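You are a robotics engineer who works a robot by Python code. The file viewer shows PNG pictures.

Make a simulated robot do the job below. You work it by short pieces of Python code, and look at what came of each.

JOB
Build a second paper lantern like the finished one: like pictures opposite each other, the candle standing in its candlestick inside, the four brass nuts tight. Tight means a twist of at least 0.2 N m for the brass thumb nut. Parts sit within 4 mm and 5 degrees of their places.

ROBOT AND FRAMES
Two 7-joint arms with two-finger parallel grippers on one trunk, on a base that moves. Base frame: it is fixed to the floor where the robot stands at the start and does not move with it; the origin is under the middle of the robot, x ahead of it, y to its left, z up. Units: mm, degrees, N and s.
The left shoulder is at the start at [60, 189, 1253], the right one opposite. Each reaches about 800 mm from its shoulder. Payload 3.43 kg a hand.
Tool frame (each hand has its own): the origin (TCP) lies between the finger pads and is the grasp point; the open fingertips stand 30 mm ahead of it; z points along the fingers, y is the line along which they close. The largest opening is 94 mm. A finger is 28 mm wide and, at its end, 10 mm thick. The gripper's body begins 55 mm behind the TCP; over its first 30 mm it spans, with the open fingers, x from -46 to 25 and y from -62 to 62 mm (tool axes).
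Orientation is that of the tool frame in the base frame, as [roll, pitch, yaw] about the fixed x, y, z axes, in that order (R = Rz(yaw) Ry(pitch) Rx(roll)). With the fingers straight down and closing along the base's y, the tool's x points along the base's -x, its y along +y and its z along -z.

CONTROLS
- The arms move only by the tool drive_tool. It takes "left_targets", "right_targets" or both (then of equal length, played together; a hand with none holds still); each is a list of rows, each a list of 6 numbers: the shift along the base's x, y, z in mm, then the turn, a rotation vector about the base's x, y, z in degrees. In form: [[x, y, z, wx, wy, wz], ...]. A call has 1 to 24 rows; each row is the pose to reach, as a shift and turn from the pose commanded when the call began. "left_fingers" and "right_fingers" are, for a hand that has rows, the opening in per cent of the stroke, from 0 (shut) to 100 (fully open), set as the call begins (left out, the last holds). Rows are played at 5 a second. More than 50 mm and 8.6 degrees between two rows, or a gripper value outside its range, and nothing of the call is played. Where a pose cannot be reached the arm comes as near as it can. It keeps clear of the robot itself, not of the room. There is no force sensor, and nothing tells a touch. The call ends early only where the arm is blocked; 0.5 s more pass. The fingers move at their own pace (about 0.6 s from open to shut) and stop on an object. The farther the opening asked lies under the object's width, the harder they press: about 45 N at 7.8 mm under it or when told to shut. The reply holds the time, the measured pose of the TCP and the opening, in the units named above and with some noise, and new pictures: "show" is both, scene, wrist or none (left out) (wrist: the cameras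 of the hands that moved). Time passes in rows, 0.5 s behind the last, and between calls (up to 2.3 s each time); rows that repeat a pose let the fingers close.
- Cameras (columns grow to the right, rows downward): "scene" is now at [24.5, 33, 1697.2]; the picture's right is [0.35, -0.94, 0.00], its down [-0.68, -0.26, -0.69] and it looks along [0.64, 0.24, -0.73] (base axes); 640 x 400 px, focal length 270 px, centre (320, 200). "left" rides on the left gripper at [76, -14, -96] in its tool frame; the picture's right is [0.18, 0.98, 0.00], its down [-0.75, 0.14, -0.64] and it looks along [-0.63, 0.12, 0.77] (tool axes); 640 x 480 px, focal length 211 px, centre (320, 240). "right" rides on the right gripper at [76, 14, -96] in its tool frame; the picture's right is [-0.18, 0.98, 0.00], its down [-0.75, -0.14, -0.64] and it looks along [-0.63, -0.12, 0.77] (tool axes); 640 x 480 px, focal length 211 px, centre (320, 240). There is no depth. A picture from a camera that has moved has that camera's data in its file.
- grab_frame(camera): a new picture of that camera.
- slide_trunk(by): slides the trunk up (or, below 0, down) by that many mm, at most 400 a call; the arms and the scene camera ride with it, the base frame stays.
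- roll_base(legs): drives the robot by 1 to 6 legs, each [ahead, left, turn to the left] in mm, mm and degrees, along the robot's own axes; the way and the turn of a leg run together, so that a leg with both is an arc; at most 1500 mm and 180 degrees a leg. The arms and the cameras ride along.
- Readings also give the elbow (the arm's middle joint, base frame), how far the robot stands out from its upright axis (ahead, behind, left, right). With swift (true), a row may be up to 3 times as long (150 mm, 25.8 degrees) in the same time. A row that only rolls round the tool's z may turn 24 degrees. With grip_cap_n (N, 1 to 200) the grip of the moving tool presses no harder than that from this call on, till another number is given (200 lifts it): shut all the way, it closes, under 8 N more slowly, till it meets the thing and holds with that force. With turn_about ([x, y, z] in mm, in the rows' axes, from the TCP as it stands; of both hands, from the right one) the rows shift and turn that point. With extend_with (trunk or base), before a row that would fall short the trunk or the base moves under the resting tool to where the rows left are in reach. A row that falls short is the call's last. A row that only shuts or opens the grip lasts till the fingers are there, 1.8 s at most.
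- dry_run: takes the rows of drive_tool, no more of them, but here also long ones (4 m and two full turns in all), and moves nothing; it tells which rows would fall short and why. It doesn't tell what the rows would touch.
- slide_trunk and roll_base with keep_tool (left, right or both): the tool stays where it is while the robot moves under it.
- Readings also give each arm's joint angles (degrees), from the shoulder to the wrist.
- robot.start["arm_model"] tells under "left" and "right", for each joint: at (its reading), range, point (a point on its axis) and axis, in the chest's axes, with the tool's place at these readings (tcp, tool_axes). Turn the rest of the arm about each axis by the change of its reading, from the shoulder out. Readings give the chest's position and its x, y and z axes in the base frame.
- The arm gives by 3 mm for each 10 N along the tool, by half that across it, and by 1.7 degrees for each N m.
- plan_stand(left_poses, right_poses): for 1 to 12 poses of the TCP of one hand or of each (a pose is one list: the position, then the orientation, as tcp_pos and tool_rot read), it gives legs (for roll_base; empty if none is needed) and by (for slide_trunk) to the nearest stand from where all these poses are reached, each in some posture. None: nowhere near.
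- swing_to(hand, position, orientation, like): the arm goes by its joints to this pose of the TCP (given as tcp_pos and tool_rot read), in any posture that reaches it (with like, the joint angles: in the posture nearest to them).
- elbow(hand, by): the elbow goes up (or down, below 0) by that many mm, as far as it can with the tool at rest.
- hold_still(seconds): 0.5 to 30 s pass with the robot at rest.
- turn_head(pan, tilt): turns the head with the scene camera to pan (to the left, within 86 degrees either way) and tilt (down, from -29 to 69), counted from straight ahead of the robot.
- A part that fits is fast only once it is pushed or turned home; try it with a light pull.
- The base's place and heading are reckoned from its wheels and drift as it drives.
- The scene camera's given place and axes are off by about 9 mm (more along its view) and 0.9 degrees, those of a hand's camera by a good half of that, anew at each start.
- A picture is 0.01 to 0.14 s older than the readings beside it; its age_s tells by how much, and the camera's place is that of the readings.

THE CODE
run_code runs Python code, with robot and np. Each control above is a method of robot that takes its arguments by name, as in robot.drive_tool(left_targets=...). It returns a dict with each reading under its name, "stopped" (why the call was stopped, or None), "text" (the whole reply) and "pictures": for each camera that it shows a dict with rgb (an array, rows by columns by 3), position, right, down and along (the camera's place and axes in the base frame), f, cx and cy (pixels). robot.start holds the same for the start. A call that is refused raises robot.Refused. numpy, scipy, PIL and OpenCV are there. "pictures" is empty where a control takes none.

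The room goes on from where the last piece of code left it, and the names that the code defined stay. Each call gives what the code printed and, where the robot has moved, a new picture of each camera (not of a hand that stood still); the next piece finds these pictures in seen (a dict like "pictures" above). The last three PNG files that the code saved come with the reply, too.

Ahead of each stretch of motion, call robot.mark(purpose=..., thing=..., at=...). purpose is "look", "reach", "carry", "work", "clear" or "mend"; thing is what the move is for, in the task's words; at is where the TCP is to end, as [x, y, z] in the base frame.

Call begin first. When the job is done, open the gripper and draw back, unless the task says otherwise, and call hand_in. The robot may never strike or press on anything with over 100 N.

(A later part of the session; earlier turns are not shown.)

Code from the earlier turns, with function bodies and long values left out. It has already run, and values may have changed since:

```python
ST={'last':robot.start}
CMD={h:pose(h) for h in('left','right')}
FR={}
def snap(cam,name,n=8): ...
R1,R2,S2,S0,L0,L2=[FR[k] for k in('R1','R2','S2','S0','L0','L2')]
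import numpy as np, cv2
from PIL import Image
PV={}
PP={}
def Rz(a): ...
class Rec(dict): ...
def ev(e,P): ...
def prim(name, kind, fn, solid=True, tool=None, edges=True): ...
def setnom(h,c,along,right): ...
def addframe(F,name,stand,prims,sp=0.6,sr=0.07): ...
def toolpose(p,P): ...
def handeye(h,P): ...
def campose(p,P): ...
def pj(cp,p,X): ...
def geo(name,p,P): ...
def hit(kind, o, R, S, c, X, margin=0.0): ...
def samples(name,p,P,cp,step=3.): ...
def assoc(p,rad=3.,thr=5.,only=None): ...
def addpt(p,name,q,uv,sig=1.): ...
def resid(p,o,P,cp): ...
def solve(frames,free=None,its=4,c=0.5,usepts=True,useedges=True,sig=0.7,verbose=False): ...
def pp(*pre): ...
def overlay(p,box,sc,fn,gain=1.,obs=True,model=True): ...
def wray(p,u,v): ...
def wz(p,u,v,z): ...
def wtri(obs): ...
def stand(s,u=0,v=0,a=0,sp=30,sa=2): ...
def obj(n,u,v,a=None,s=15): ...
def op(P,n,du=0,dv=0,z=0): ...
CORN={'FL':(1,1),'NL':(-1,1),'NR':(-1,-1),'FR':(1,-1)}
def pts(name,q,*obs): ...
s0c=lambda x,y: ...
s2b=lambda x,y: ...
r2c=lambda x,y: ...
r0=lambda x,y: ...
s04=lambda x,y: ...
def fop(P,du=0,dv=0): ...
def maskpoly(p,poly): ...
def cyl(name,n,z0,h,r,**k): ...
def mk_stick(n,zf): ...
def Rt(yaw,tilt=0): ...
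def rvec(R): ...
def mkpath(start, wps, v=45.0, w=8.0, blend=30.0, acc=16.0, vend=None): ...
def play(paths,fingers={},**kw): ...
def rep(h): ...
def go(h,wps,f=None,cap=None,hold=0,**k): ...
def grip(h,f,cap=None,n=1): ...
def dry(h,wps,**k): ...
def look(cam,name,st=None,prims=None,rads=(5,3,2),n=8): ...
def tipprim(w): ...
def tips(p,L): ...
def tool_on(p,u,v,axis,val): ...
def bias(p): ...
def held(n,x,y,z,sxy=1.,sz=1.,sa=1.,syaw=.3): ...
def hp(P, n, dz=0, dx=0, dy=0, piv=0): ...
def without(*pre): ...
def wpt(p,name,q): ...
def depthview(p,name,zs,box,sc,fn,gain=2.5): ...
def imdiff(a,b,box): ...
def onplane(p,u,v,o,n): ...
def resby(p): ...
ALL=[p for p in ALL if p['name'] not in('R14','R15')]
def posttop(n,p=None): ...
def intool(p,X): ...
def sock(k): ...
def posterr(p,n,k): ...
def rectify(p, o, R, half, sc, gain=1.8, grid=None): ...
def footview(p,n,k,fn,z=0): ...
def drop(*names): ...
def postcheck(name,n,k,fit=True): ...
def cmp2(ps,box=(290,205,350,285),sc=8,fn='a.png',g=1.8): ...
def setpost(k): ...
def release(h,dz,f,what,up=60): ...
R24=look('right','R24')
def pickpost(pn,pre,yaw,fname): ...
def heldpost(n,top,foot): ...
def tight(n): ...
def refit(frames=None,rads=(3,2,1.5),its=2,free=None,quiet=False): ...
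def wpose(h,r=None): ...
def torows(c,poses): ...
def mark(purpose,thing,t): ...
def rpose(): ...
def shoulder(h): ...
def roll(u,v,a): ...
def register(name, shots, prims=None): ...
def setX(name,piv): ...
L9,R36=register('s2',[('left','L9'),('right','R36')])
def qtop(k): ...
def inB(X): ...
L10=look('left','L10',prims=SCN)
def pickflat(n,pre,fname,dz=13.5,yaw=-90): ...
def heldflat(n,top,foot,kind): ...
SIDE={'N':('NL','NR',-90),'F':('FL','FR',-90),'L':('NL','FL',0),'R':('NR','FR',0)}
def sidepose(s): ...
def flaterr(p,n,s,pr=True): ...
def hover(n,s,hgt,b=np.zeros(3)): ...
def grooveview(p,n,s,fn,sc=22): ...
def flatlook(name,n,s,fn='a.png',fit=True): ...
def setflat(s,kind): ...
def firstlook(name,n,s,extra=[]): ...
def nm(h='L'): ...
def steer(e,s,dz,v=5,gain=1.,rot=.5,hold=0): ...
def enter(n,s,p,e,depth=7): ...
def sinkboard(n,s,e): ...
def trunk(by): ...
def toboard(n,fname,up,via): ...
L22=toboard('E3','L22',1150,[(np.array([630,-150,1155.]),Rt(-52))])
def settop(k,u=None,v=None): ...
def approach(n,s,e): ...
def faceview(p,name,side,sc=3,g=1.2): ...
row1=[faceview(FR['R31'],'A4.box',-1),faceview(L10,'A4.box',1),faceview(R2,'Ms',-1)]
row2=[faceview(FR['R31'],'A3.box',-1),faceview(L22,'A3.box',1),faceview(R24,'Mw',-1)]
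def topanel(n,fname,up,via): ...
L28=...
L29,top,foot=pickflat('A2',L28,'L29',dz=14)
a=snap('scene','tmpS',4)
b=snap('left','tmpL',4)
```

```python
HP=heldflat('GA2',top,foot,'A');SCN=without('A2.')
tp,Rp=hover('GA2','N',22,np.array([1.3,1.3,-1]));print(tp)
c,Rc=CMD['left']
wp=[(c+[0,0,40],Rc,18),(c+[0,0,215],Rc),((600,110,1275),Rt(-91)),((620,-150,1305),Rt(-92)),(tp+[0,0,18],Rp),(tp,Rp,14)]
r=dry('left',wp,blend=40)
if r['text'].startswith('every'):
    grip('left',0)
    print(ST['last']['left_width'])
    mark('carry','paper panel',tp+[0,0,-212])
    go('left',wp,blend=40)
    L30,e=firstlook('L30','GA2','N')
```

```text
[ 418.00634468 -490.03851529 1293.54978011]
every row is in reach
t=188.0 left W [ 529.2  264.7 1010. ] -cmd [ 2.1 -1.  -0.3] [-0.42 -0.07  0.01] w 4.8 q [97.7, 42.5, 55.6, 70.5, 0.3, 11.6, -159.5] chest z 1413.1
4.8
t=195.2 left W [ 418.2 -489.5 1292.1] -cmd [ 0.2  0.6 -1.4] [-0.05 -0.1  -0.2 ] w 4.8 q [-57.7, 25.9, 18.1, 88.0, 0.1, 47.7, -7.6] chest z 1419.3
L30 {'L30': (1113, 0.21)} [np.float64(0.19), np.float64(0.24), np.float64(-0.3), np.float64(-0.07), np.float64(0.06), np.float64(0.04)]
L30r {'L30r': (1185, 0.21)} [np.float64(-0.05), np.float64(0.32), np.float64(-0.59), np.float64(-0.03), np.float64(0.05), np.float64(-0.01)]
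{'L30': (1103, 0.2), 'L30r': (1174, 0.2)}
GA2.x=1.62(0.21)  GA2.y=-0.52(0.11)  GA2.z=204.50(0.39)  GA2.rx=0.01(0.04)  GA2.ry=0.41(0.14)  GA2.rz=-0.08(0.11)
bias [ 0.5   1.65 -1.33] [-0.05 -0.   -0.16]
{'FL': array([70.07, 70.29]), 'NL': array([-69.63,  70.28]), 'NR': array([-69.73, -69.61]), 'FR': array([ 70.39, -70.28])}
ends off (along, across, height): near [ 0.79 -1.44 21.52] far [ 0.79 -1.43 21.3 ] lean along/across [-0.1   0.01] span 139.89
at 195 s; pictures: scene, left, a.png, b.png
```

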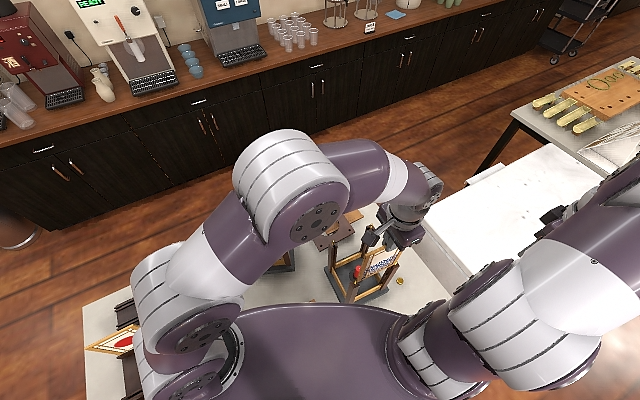

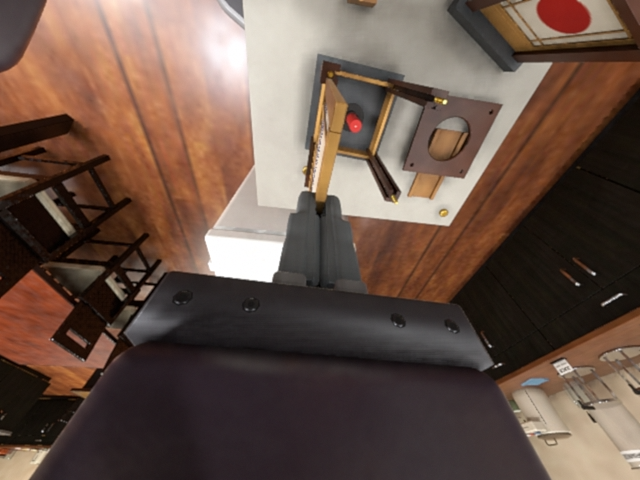

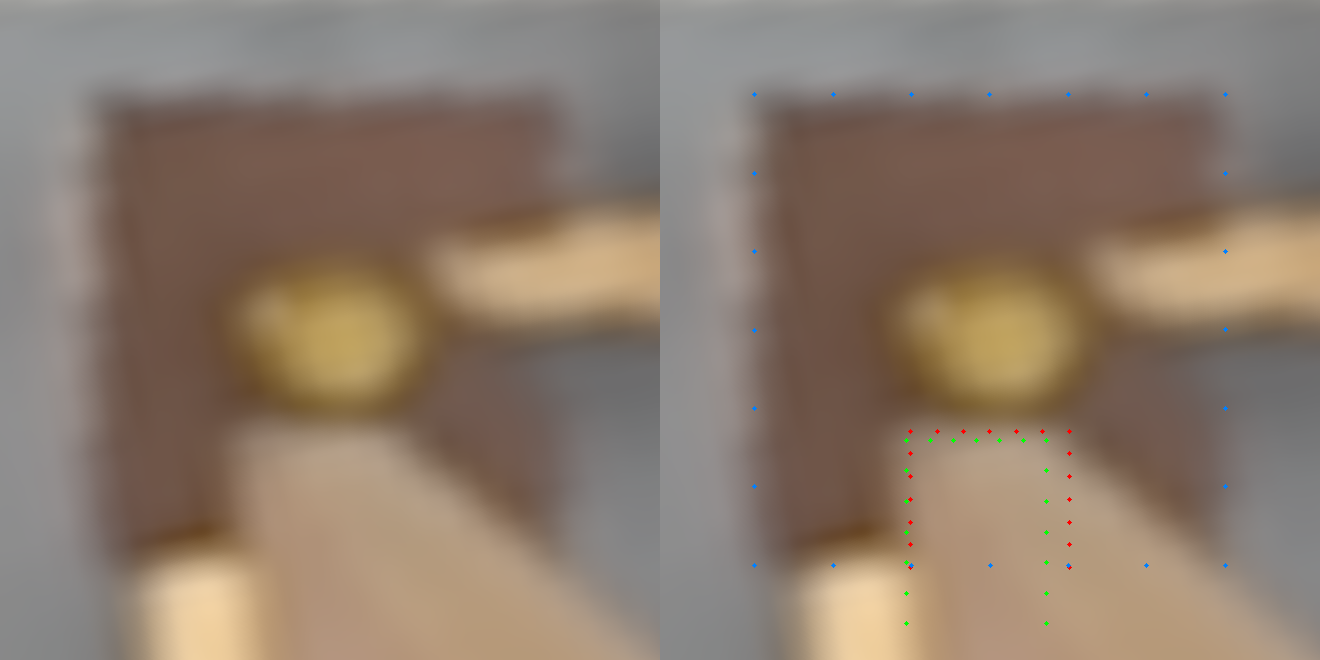

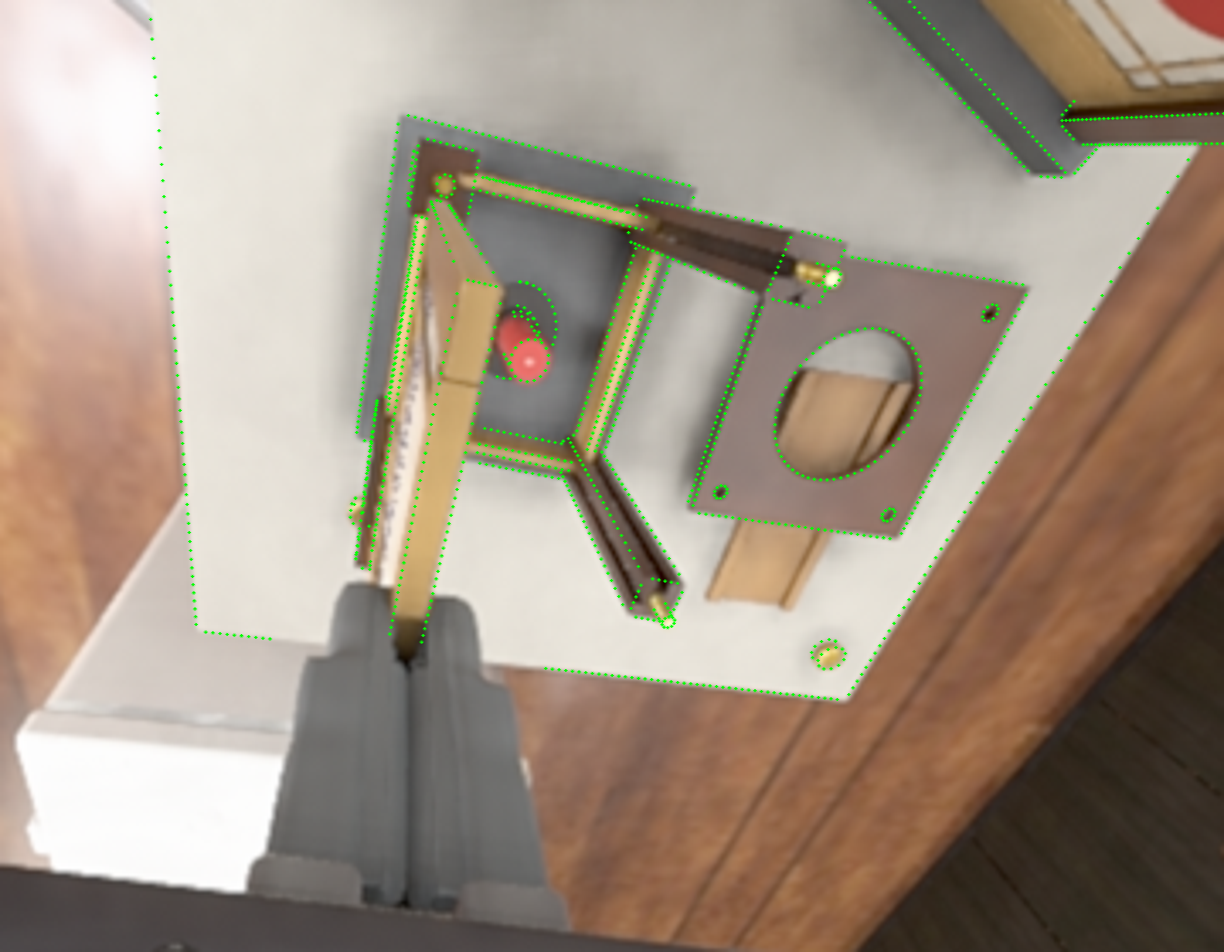

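```python
p,e=approach('GA2','N',e)
_=overlay(p,(260,30,440,230),5,'b.png',1.5)
```

```text
t=197.4 left W [ 420.4 -491.1 1273.9] -cmd [ 1.3 -0.4 -1.6] [ 0.06 -0.01 -0.2 ] w 4.8 q [-57.5, 27.6, 19.2, 87.7, 0.2, 45.3, -7.9] chest z 1419.3
L112 {'L112': (1102, 0.2)} [np.float64(0.15), np.float64(0.51), np.float64(0.21), np.float64(-0.05), np.float64(-0.02), np.float64(0.01)]
bias [ 1.4   1.06 -1.49] [ 0.    0.06 -0.14]
ends off (along, across, height): near [-0.13  0.47  3.41] far [-0.13  0.46  3.09] lean along/across [-0.15  0.07] span 139.78
at 197 s; pictures: scene, left, a.png, b.png
```

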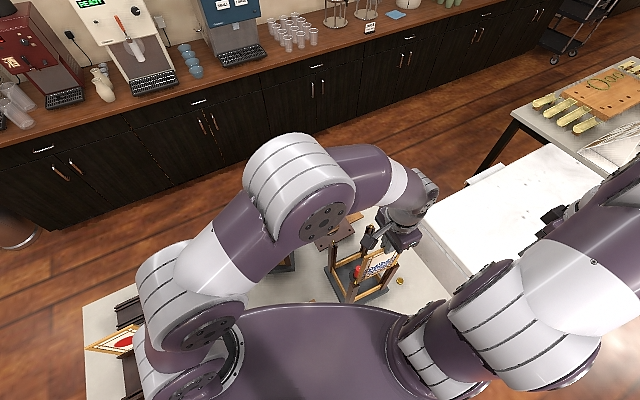

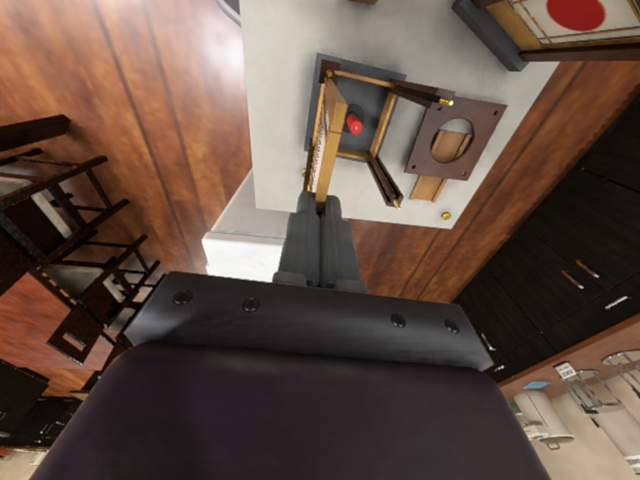

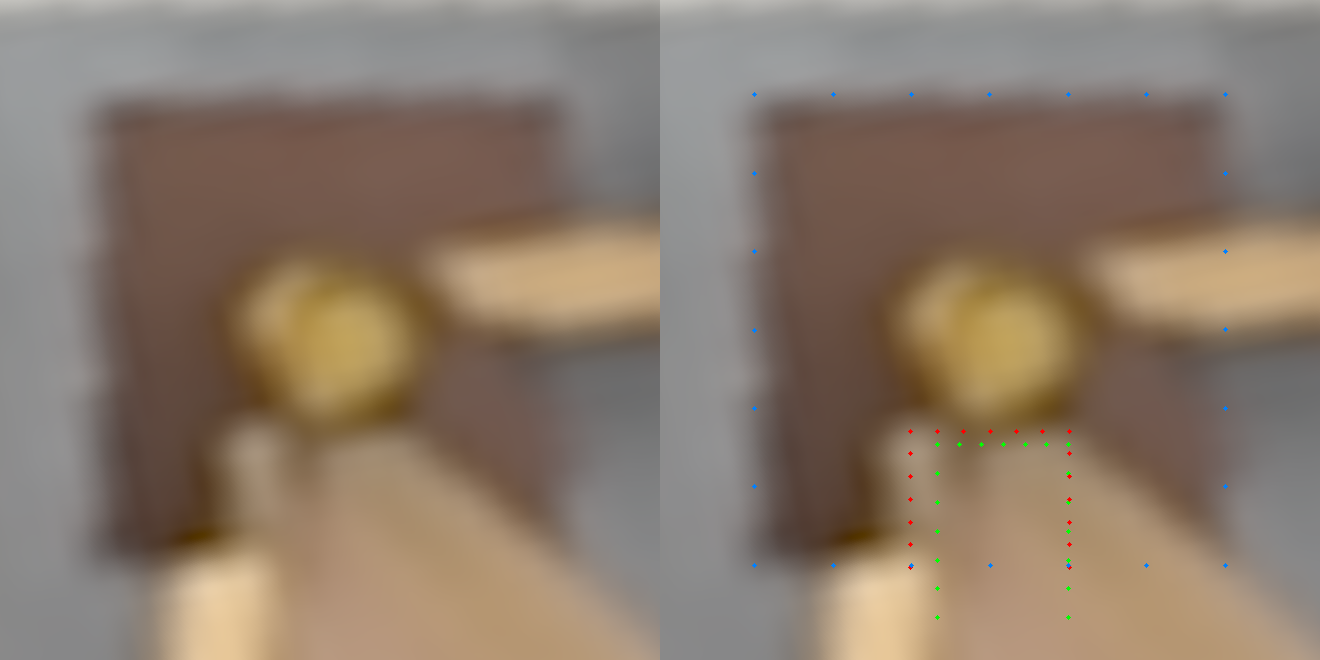

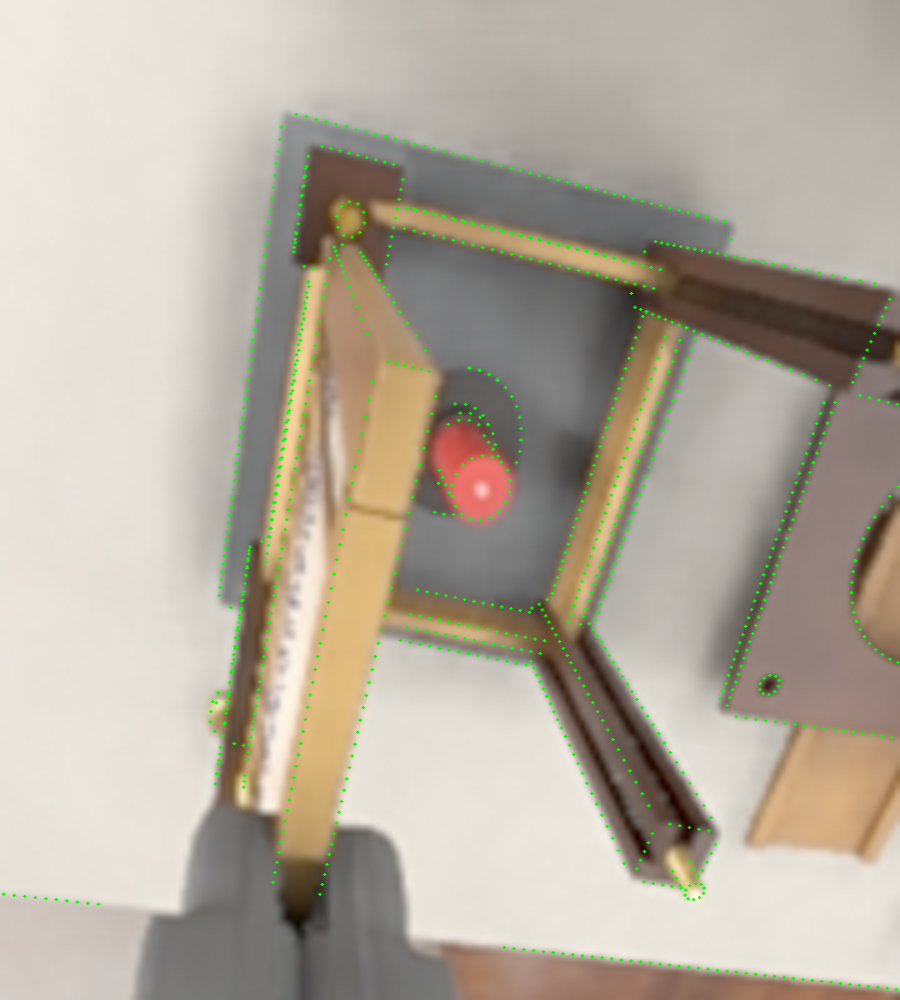

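```python
e[:,1]+=.45
p2,e2,ok=enter('GA2','N',p,e);print(ok)
```

```text
t=198.6 left W [ 420.6 -490.9 1263.3] -cmd [ 2.1 -0.3 -2.2] [ 0.06 -0.01 -0.2 ] w 4.8 q [-57.5, 28.4, 19.8, 87.6, 0.2, 43.9, -7.9] chest z 1419.3
L113 {'L113': (1117, 0.2)} [np.float64(-0.3), np.float64(0.37), np.float64(0.45), np.float64(-0.03), np.float64(0.02), np.float64(0.04)]
bias [ 1.84  1.07 -1.47] [ 0.01  0.03 -0.15]
ends off (along, across, height): near [ 0.01  0.31 -6.65] far [ 0.01  0.34 -6.99] lean along/across [-0.15  0.05] span 139.82
z lag 0.02 slip x,z,ry [np.float64(-0.19), np.float64(1.11), np.float64(0.12)]
True
at 199 s; pictures: scene, left, a.png, b.png
```

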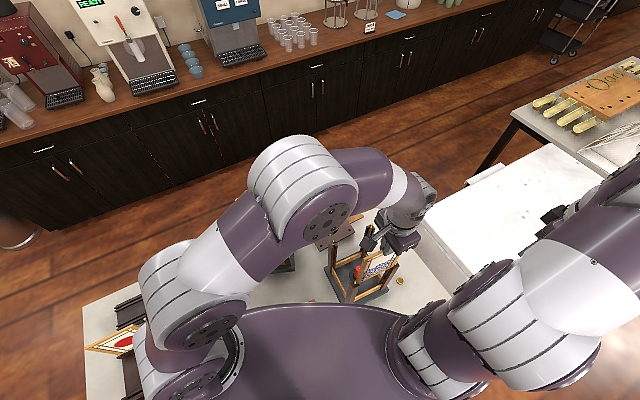

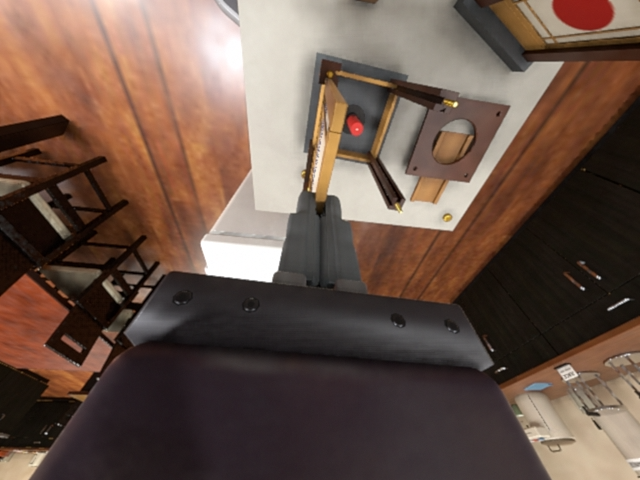

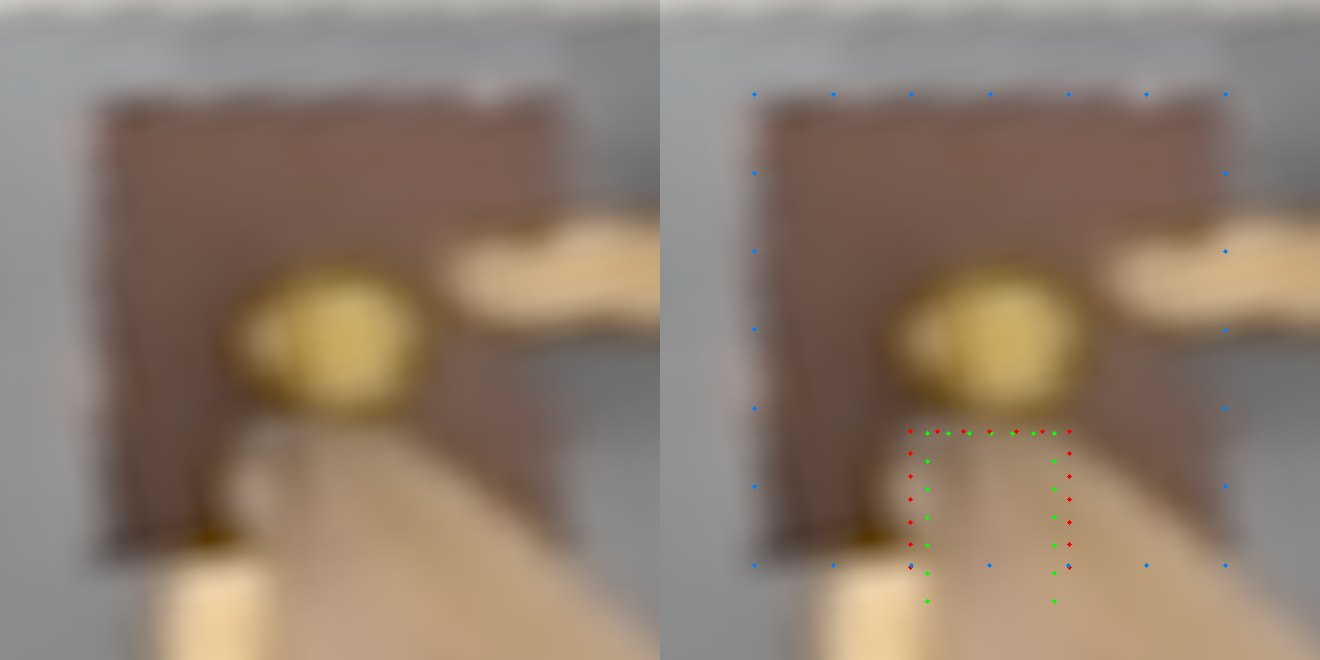

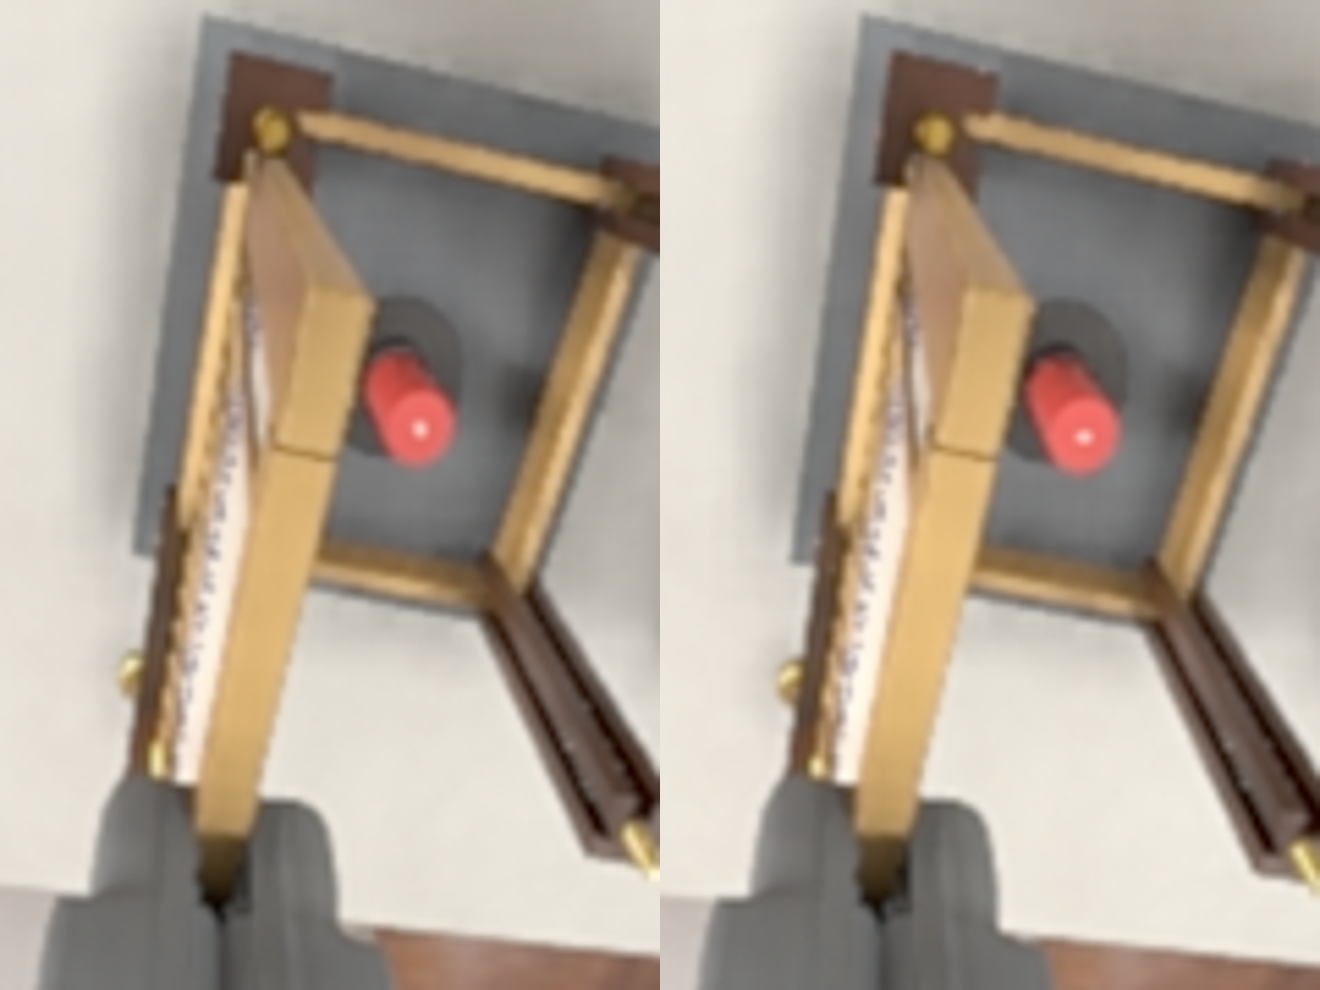

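```python
def sinkpanel(n,s,e,press=1.3):
    c,Rp=CMD['left'];m,R,L=sidepose(s);mean=e.mean(0);c2=c-.6*(R[:,0]*mean[0]+R[:,1]*mean[1]);D=PV['A.h']+mean[2]
    go('left',[(c2+[0,0,-D+9],Rp,24),(c2+[0,0,-D-press],Rp,5)],v=24,acc=7,blend=3)
    p=look('left',nm(),prims=SCN+HP,rads=(2.5,1.5));drop(p['name']);print('bias',*[x.round(2) for x in bias(p)])
    print('top of panel vs post tops',[round(float(wpt(p,n+'.box',(q,0,1))[2]-qtop(k)[2]),2) for q,k in zip((1,-1),SIDE[s][:2])]);flaterr(p,n,s)
    _=overlay(p,(200,20,560,300),3.4,'b.png',1.5);_=overlay(p,(280,40,400,160),8,'a.png',1.5,model=False);return p
p3=sinkpanel('GA2','N',e2)
```

```text
t=201.5 left W [ 419.9 -490.2 1084.5] -cmd [1.6 0.4 3.7] [-0.14  0.01 -0.3 ] w 4.8 q [-57.5, 50.7, 27.2, 77.0, 0.2, 24.7, -8.0] chest z 1420.0
L114 {'L114': (1167, 0.24)} [np.float64(-0.12), np.float64(0.59), np.float64(0.59), np.float64(-0.03), np.float64(0.02), np.float64(0.1)]
bias [1.61 1.56 3.59] [-0.17  0.   -0.16]
top of panel vs post tops [3.72, 3.79]
ends off (along, across, height): near [-1.7000e-01  1.0000e-02 -1.8644e+02] far [-1.7000e-01  3.0000e-02 -1.8637e+02] lean along/across [0.03 0.  ] span 139.82
at 201 s; pictures: scene, left, b.png, a.png
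```

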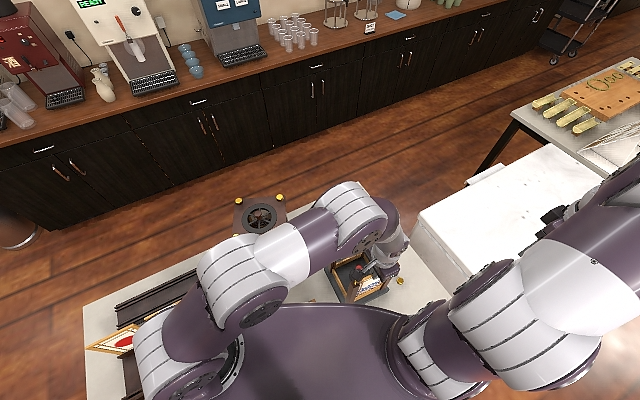

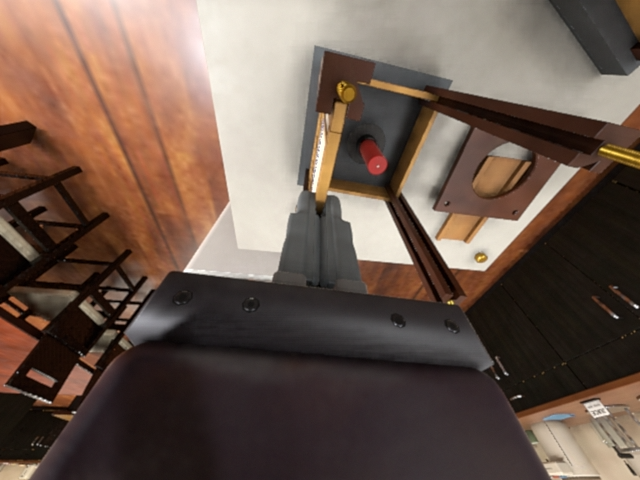

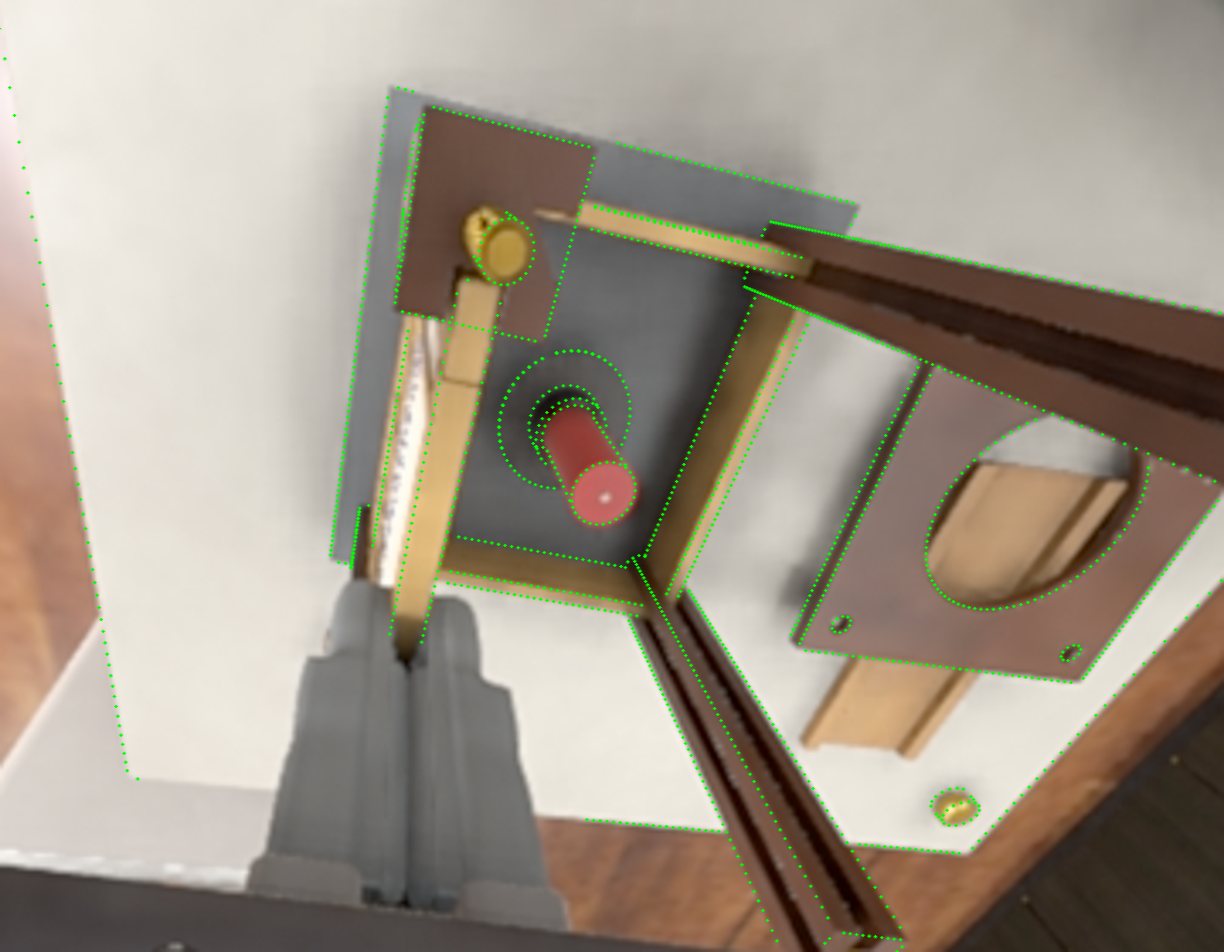

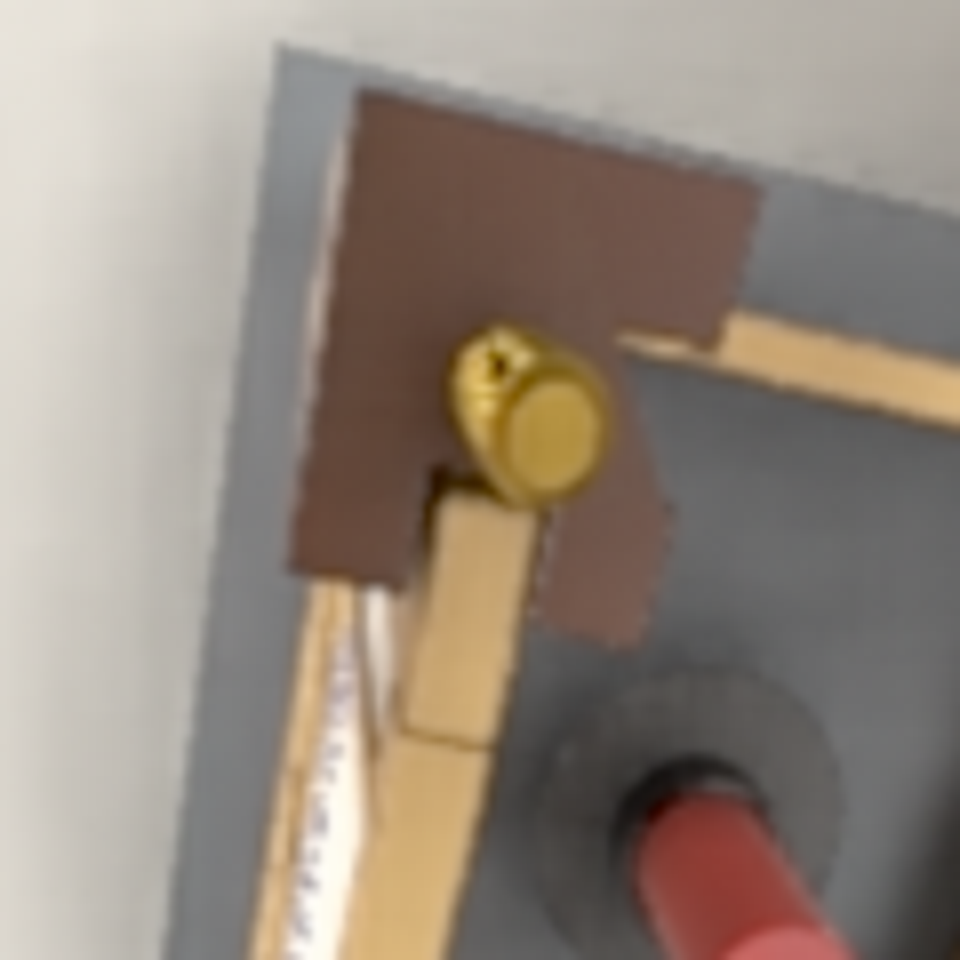

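```python
pr=look('right','R114',prims=without('A','E','R')+[],rads=(3,1.5));drop('R114')
_=overlay(pr,(0,0,640,480),2,'a.png',1.3,model=False)
cp=campose(pr,PV);print(cp[0]);print(pj(cp,pr,np.array([qtop(k) for k in CORN]))[0]);print(pj(cp,pr,np.array([qtop(k)-[0,0,231] for k in CORN]))[0])
print([(k,PV[k]) for k in PV if k.startswith(('ZE','Q'))])
```

```text
R114 {'R114': (1070, 0.19)} [np.float64(-0.1), np.float64(0.77), np.float64(-0.15), np.float64(-0.03), np.float64(-0.01), np.float64(0.02)]
[ 160.80796295 -706.92518323 1424.27598286]
[[493.96290219 240.44145429]
 [516.27593913 182.6584591 ]
 [434.95383944 198.3247708 ]
 [427.69281937 251.15022978]]
[[445.83109107 192.12446641]
 [453.54830996 145.19041319]
 [399.34498923 157.31968647]
 [398.69856999 201.43383473]]
[('QFR.du', np.float64(0.06259798040248252)), ('QFR.dv', np.float64(-0.08904837590247189)), ('QFR.a', np.float64(0.19589315447199288)), ('QFR.tu', np.float64(0.08914081686123419)), ('QFR.tv', np.float64(-0.06797973075320837)), ('QFR.z', np.float64(0.7719197934888087)), ('QNR.du', np.float64(-0.06415061535560779)), ('QNR.dv', np.float64(-0.002052930259005056)), ('QNR.a', np.float64(-0.28366616045527154)), ('QNR.tu', np.float64(0.07712239279228938)), ('QNR.tv', np.float64(0.07855411319016979)), ('QNR.z', np.float64(0.7621996305515829)), ('QFL.du', np.float64(0.006223294826288395)), ('QFL.dv', np.float64(0.033197047008643565)), ('QFL.a', np.float64(0.0040063251097207046)), ('QFL.tu', np.float64(0.03403243077115557)), ('QFL.tv', np.float64(0.07427953734530007)), ('QFL.z', np.float64(0.8233953155374866)), ('QNL.du', np.float64(-0.03497044542261091)), ('QNL.dv', np.float64(0.017487310080463274)), ('QNL.a', np.float64(-0.1649699883138935)), ('QNL.tu', np.float64(0.0920737270561652)), ('QNL.tv', np.float64(0.0541072291957985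)), ('QNL.z', np.float64(0.7695111867813121)), ('ZEN.a', 0.0), ('ZEN.c', 0.0), ('ZEN.z', 0.0), ('ZEL.a', 0.0), ('ZEL.c', 0.0), ('ZEL.z', 0.0), ('ZEF.a', 0.0), ('ZEF.c', 0.0), ('ZEF.z', 0.0), ('ZER.a', 0.0), ('ZER.c', 0.0), ('ZER.z', 0.0)]
at 201 s; pictures: a.png
```

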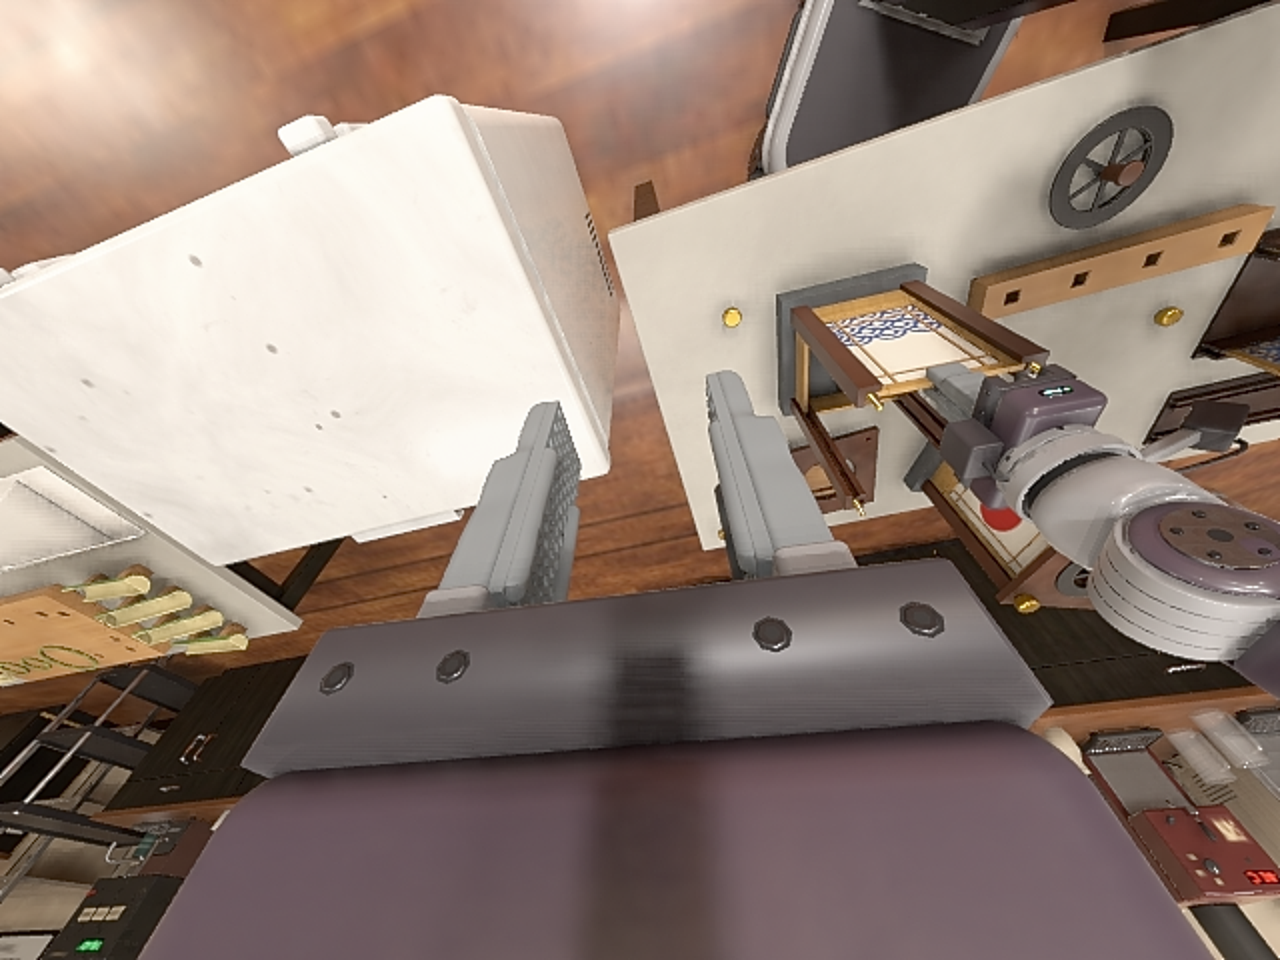

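```python
pr=look('right','R115',prims=without('A','E','R')+[],rads=(3,1.5),n=24);drop('R115')
def planeview(p,o,ex,ey,xr,yr,sc,gain=1.3):
    xs=np.arange(xr[0],xr[1],1/sc);ys=np.arange(yr[1],yr[0],-1/sc);X=o+xs[None,:,None]*ex+ys[:,None,None]*ey
    uv,_=pj(campose(p,PV),p,X.reshape(-1,3));uv=(uv-.5).reshape(len(ys),len(xs),2).astype(np.float32)
    im=cv2.remap(p['img'].astype(np.float32),uv[...,0],uv[...,1],cv2.INTER_CUBIC);return np.clip(255*np.clip(im/255,0,1)**(1/gain),0,255).astype(np.uint8)
oB,RB=op(PV,'B',z=PV['B.h']);print(oB)
im=planeview(pr,oB-RB[:,0]*73,-RB[:,1],np.array([0,0,1.]),(-100,100),(-20,260),4)
for z in (0,40,41,231): cv2.line(im,(0,int((260-z)*4)),(60,int((260-z)*4)),(0,255,0),1);cv2.line(im,(380,int((260-z)*4)),(420,int((260-z)*4)),(0,255,0),1)
Image.fromarray(im).save('a.png')
_=overlay(pr,(380,120,540,220),8,'b.png',1.3,model=False)
```

```text
R115 {'R115': (1072, 0.2)} [np.float64(-0.11), np.float64(0.77), np.float64(-0.15), np.float64(-0.03), np.float64(-0.02), np.float64(0.02)]
[ 488.89396847 -493.46976975  835.17949056]
at 201 s; pictures: a.png, b.png
```

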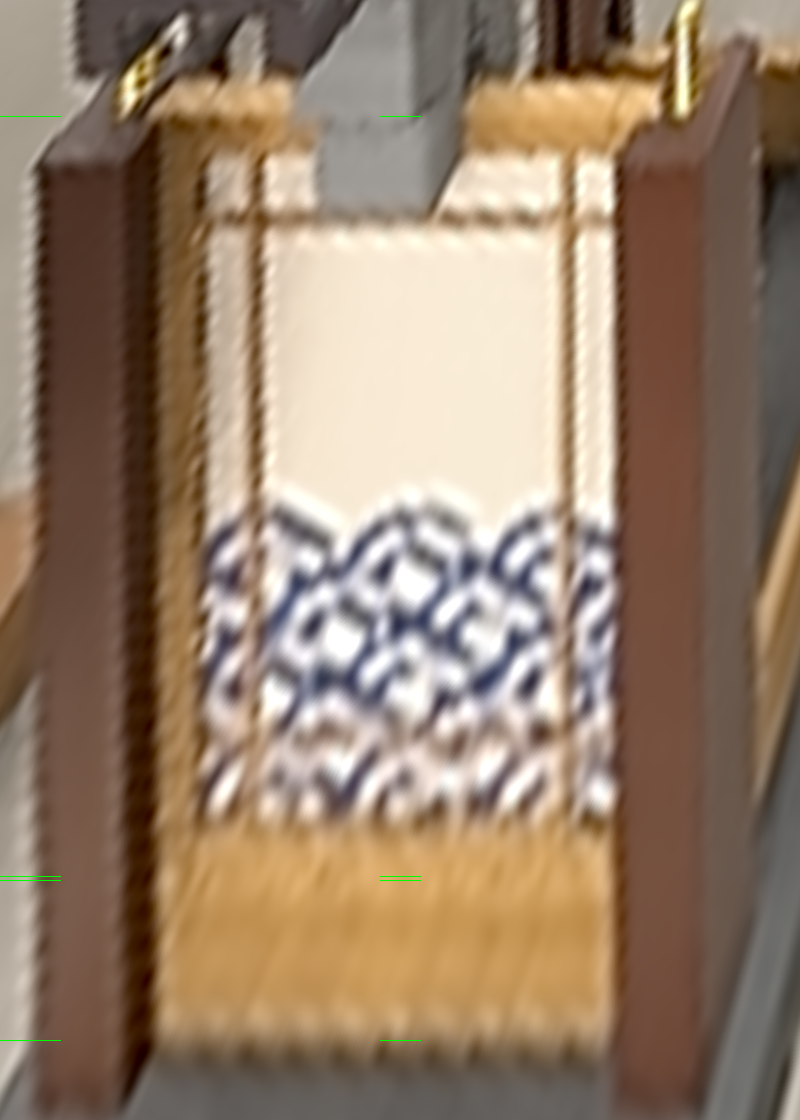

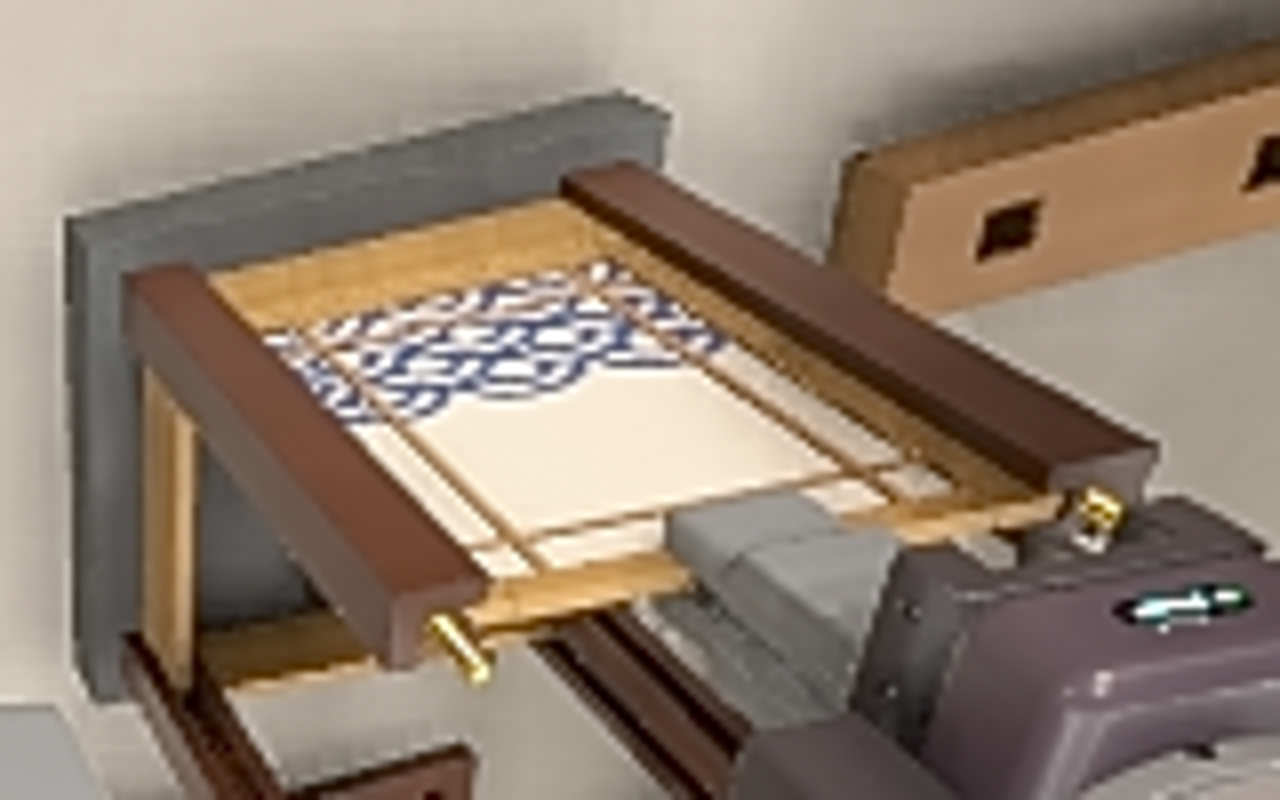

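```python
pp('M.');print(len(ALL),len(FR))
oM,RM=op(PV,'M',z=PV['B.h']);print(oM)
cand=[]
for nme,p in FR.items():
    if 'R0' not in p or f'{nme}.n0' not in PV: continue
    try: cp=campose(p,PV)
    except Exception: continue
    for ang in (0,90,180,270):
        R=RM@Rz(ang);c=oM+R[:,0]*73
        if (cp[0]-c)@R[:,0]<50: continue
        X=np.array([c+R[:,1]*a+[0,0,b] for a,b in((-55,0),(55,0),(55,231),(-55,231))]);uv,z=pj(cp,p,X)
        H,W=p['img'].shape[:2]
        if z.min()<20 or uv.min()<0 or uv[:,0].max()>W or uv[:,1].max()>(H if p['cam']=='scene' else 400): continue
        cand.append((round(float(np.linalg.norm(uv[2]-uv[1]))),round(float(cv2.contourArea(uv.astype(np.float32)))),nme,ang,cp[0].round()))
cand.sort(key=lambda x:-x[0])
for c in cand[:40]: print(c)
```

```text
M.u=763.53(0.27)  M.v=-260.72(0.27)  M.a=-23.81(0.04)  M.ph=231.81(0.17)
33 95
[ 763.52604141 -260.72479033  835.17949056]
(195, 12466, 'R17', 180, array([ 462., -358., 1158.]))
(180, 12601, 'R2', 270, array([ 476., -494., 1167.]))
(173, 15304, 'R24', 180, array([ 465., -277., 1219.]))
(148, 10681, 'R34', 270, array([ 543., -505., 1171.]))
(145, 2371, 'L4', 90, array([ 472.,   35., 1178.]))
(142, 2643, 'L2', 90, array([ 339.,  210., 1216.]))
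(138, 2732, 'R2', 180, array([ 476., -494., 1167.]))
(135, 7302, 'R28', 270, array([ 393., -631., 1170.]))
(134, 7199, 'R29', 270, array([ 392., -631., 1173.]))
(132, 7029, 'R27', 270, array([ 393., -630., 1177.]))
(129, 7802, 'R23', 270, array([ 527., -643., 1153.]))
(129, 8739, 'R33', 270, array([ 544., -505., 1197.]))
(127, 7590, 'R21', 270, array([ 528., -643., 1158.]))
(127, 8455, 'R32', 270, array([ 545., -504., 1201.]))
(125, 7485, 'R22', 270, array([ 528., -642., 1162.]))
(125, 8131, 'R31', 180, array([ 405., -107., 1171.]))
(124, 7342, 'R20', 270, array([ 528., -643., 1165.]))
(122, 6684, 'R16', 180, array([ 462., -356., 1229.]))
(121, 6168, 'R26', 270, array([ 393., -631., 1199.]))
(121, 2401, 'L110', 180, array([ 407., -569., 1212.]))
(120, 8341, 'L4', 180, array([ 472.,   35., 1178.]))
(116, 1687, 'L3', 90, array([ 471.,   34., 1224.]))
(116, 2225, 'L108', 180, array([ 407., -569., 1222.]))
(116, 2256, 'L109', 180, array([ 406., -570., 1220.]))
(114, 6450, 'R18', 270, array([ 532., -644., 1191.]))
(114, 6491, 'R19', 270, array([ 526., -643., 1185.]))
(107, 1218, 'R26', 180, array([ 393., -631., 1199.]))
(106, 1943, 'L27', 180, array([ 405., -572., 1245.]))
(105, 3647, 'L102', 180, array([ 416., -430., 1212.]))
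(104, 3961, 'L0', 180, array([ 461.,  233., 1216.]))
(103, 5790, 'L110', 270, array([ 407., -569., 1212.]))
(102, 5988, 'R30', 180, array([ 406., -106., 1219.]))
(102, 4908, 'R36', 270, array([ 160., -710., 1270.]))
(102, 4914, 'L21r', 270, array([ 162., -708., 1271.]))
(102, 3510, 'L101', 180, array([ 417., -429., 1220.]))
(102, 4915, 'R103', 270, array([ 162., -708., 1271.]))
(100, 803, 'R35', 180, array([ 345., -772., 1272.]))
(100, 5441, 'L108', 270, array([ 407., -569., 1222.]))
(100, 5465, 'L109', 270, array([ 406., -570., 1220.]))
(99, 6100, 'L3', 180, array([ 471.,   34., 1224.]))
at 201 s; pictures: none, as the robot has not moved
```

```python
ims=[]
for nme,ang in(('R17',180),('R24',180),('R2',270)):
    R=RM@Rz(ang);im=planeview(FR[nme],oM+R[:,0]*73,R[:,1],np.array([0,0,1.]),(-60,60),(-20,260),4,gain=1.6)
    for z in range(0,250,10): cv2.line(im,(0,int((260-z)*4)),(25 if z%50==0 else 10,int((260-z)*4)),(0,255,0),1)
    ims.append(im)
Image.fromarray(np.hstack(ims)).save('a.png')
```

```text
at 201 s; pictures: a.png
```

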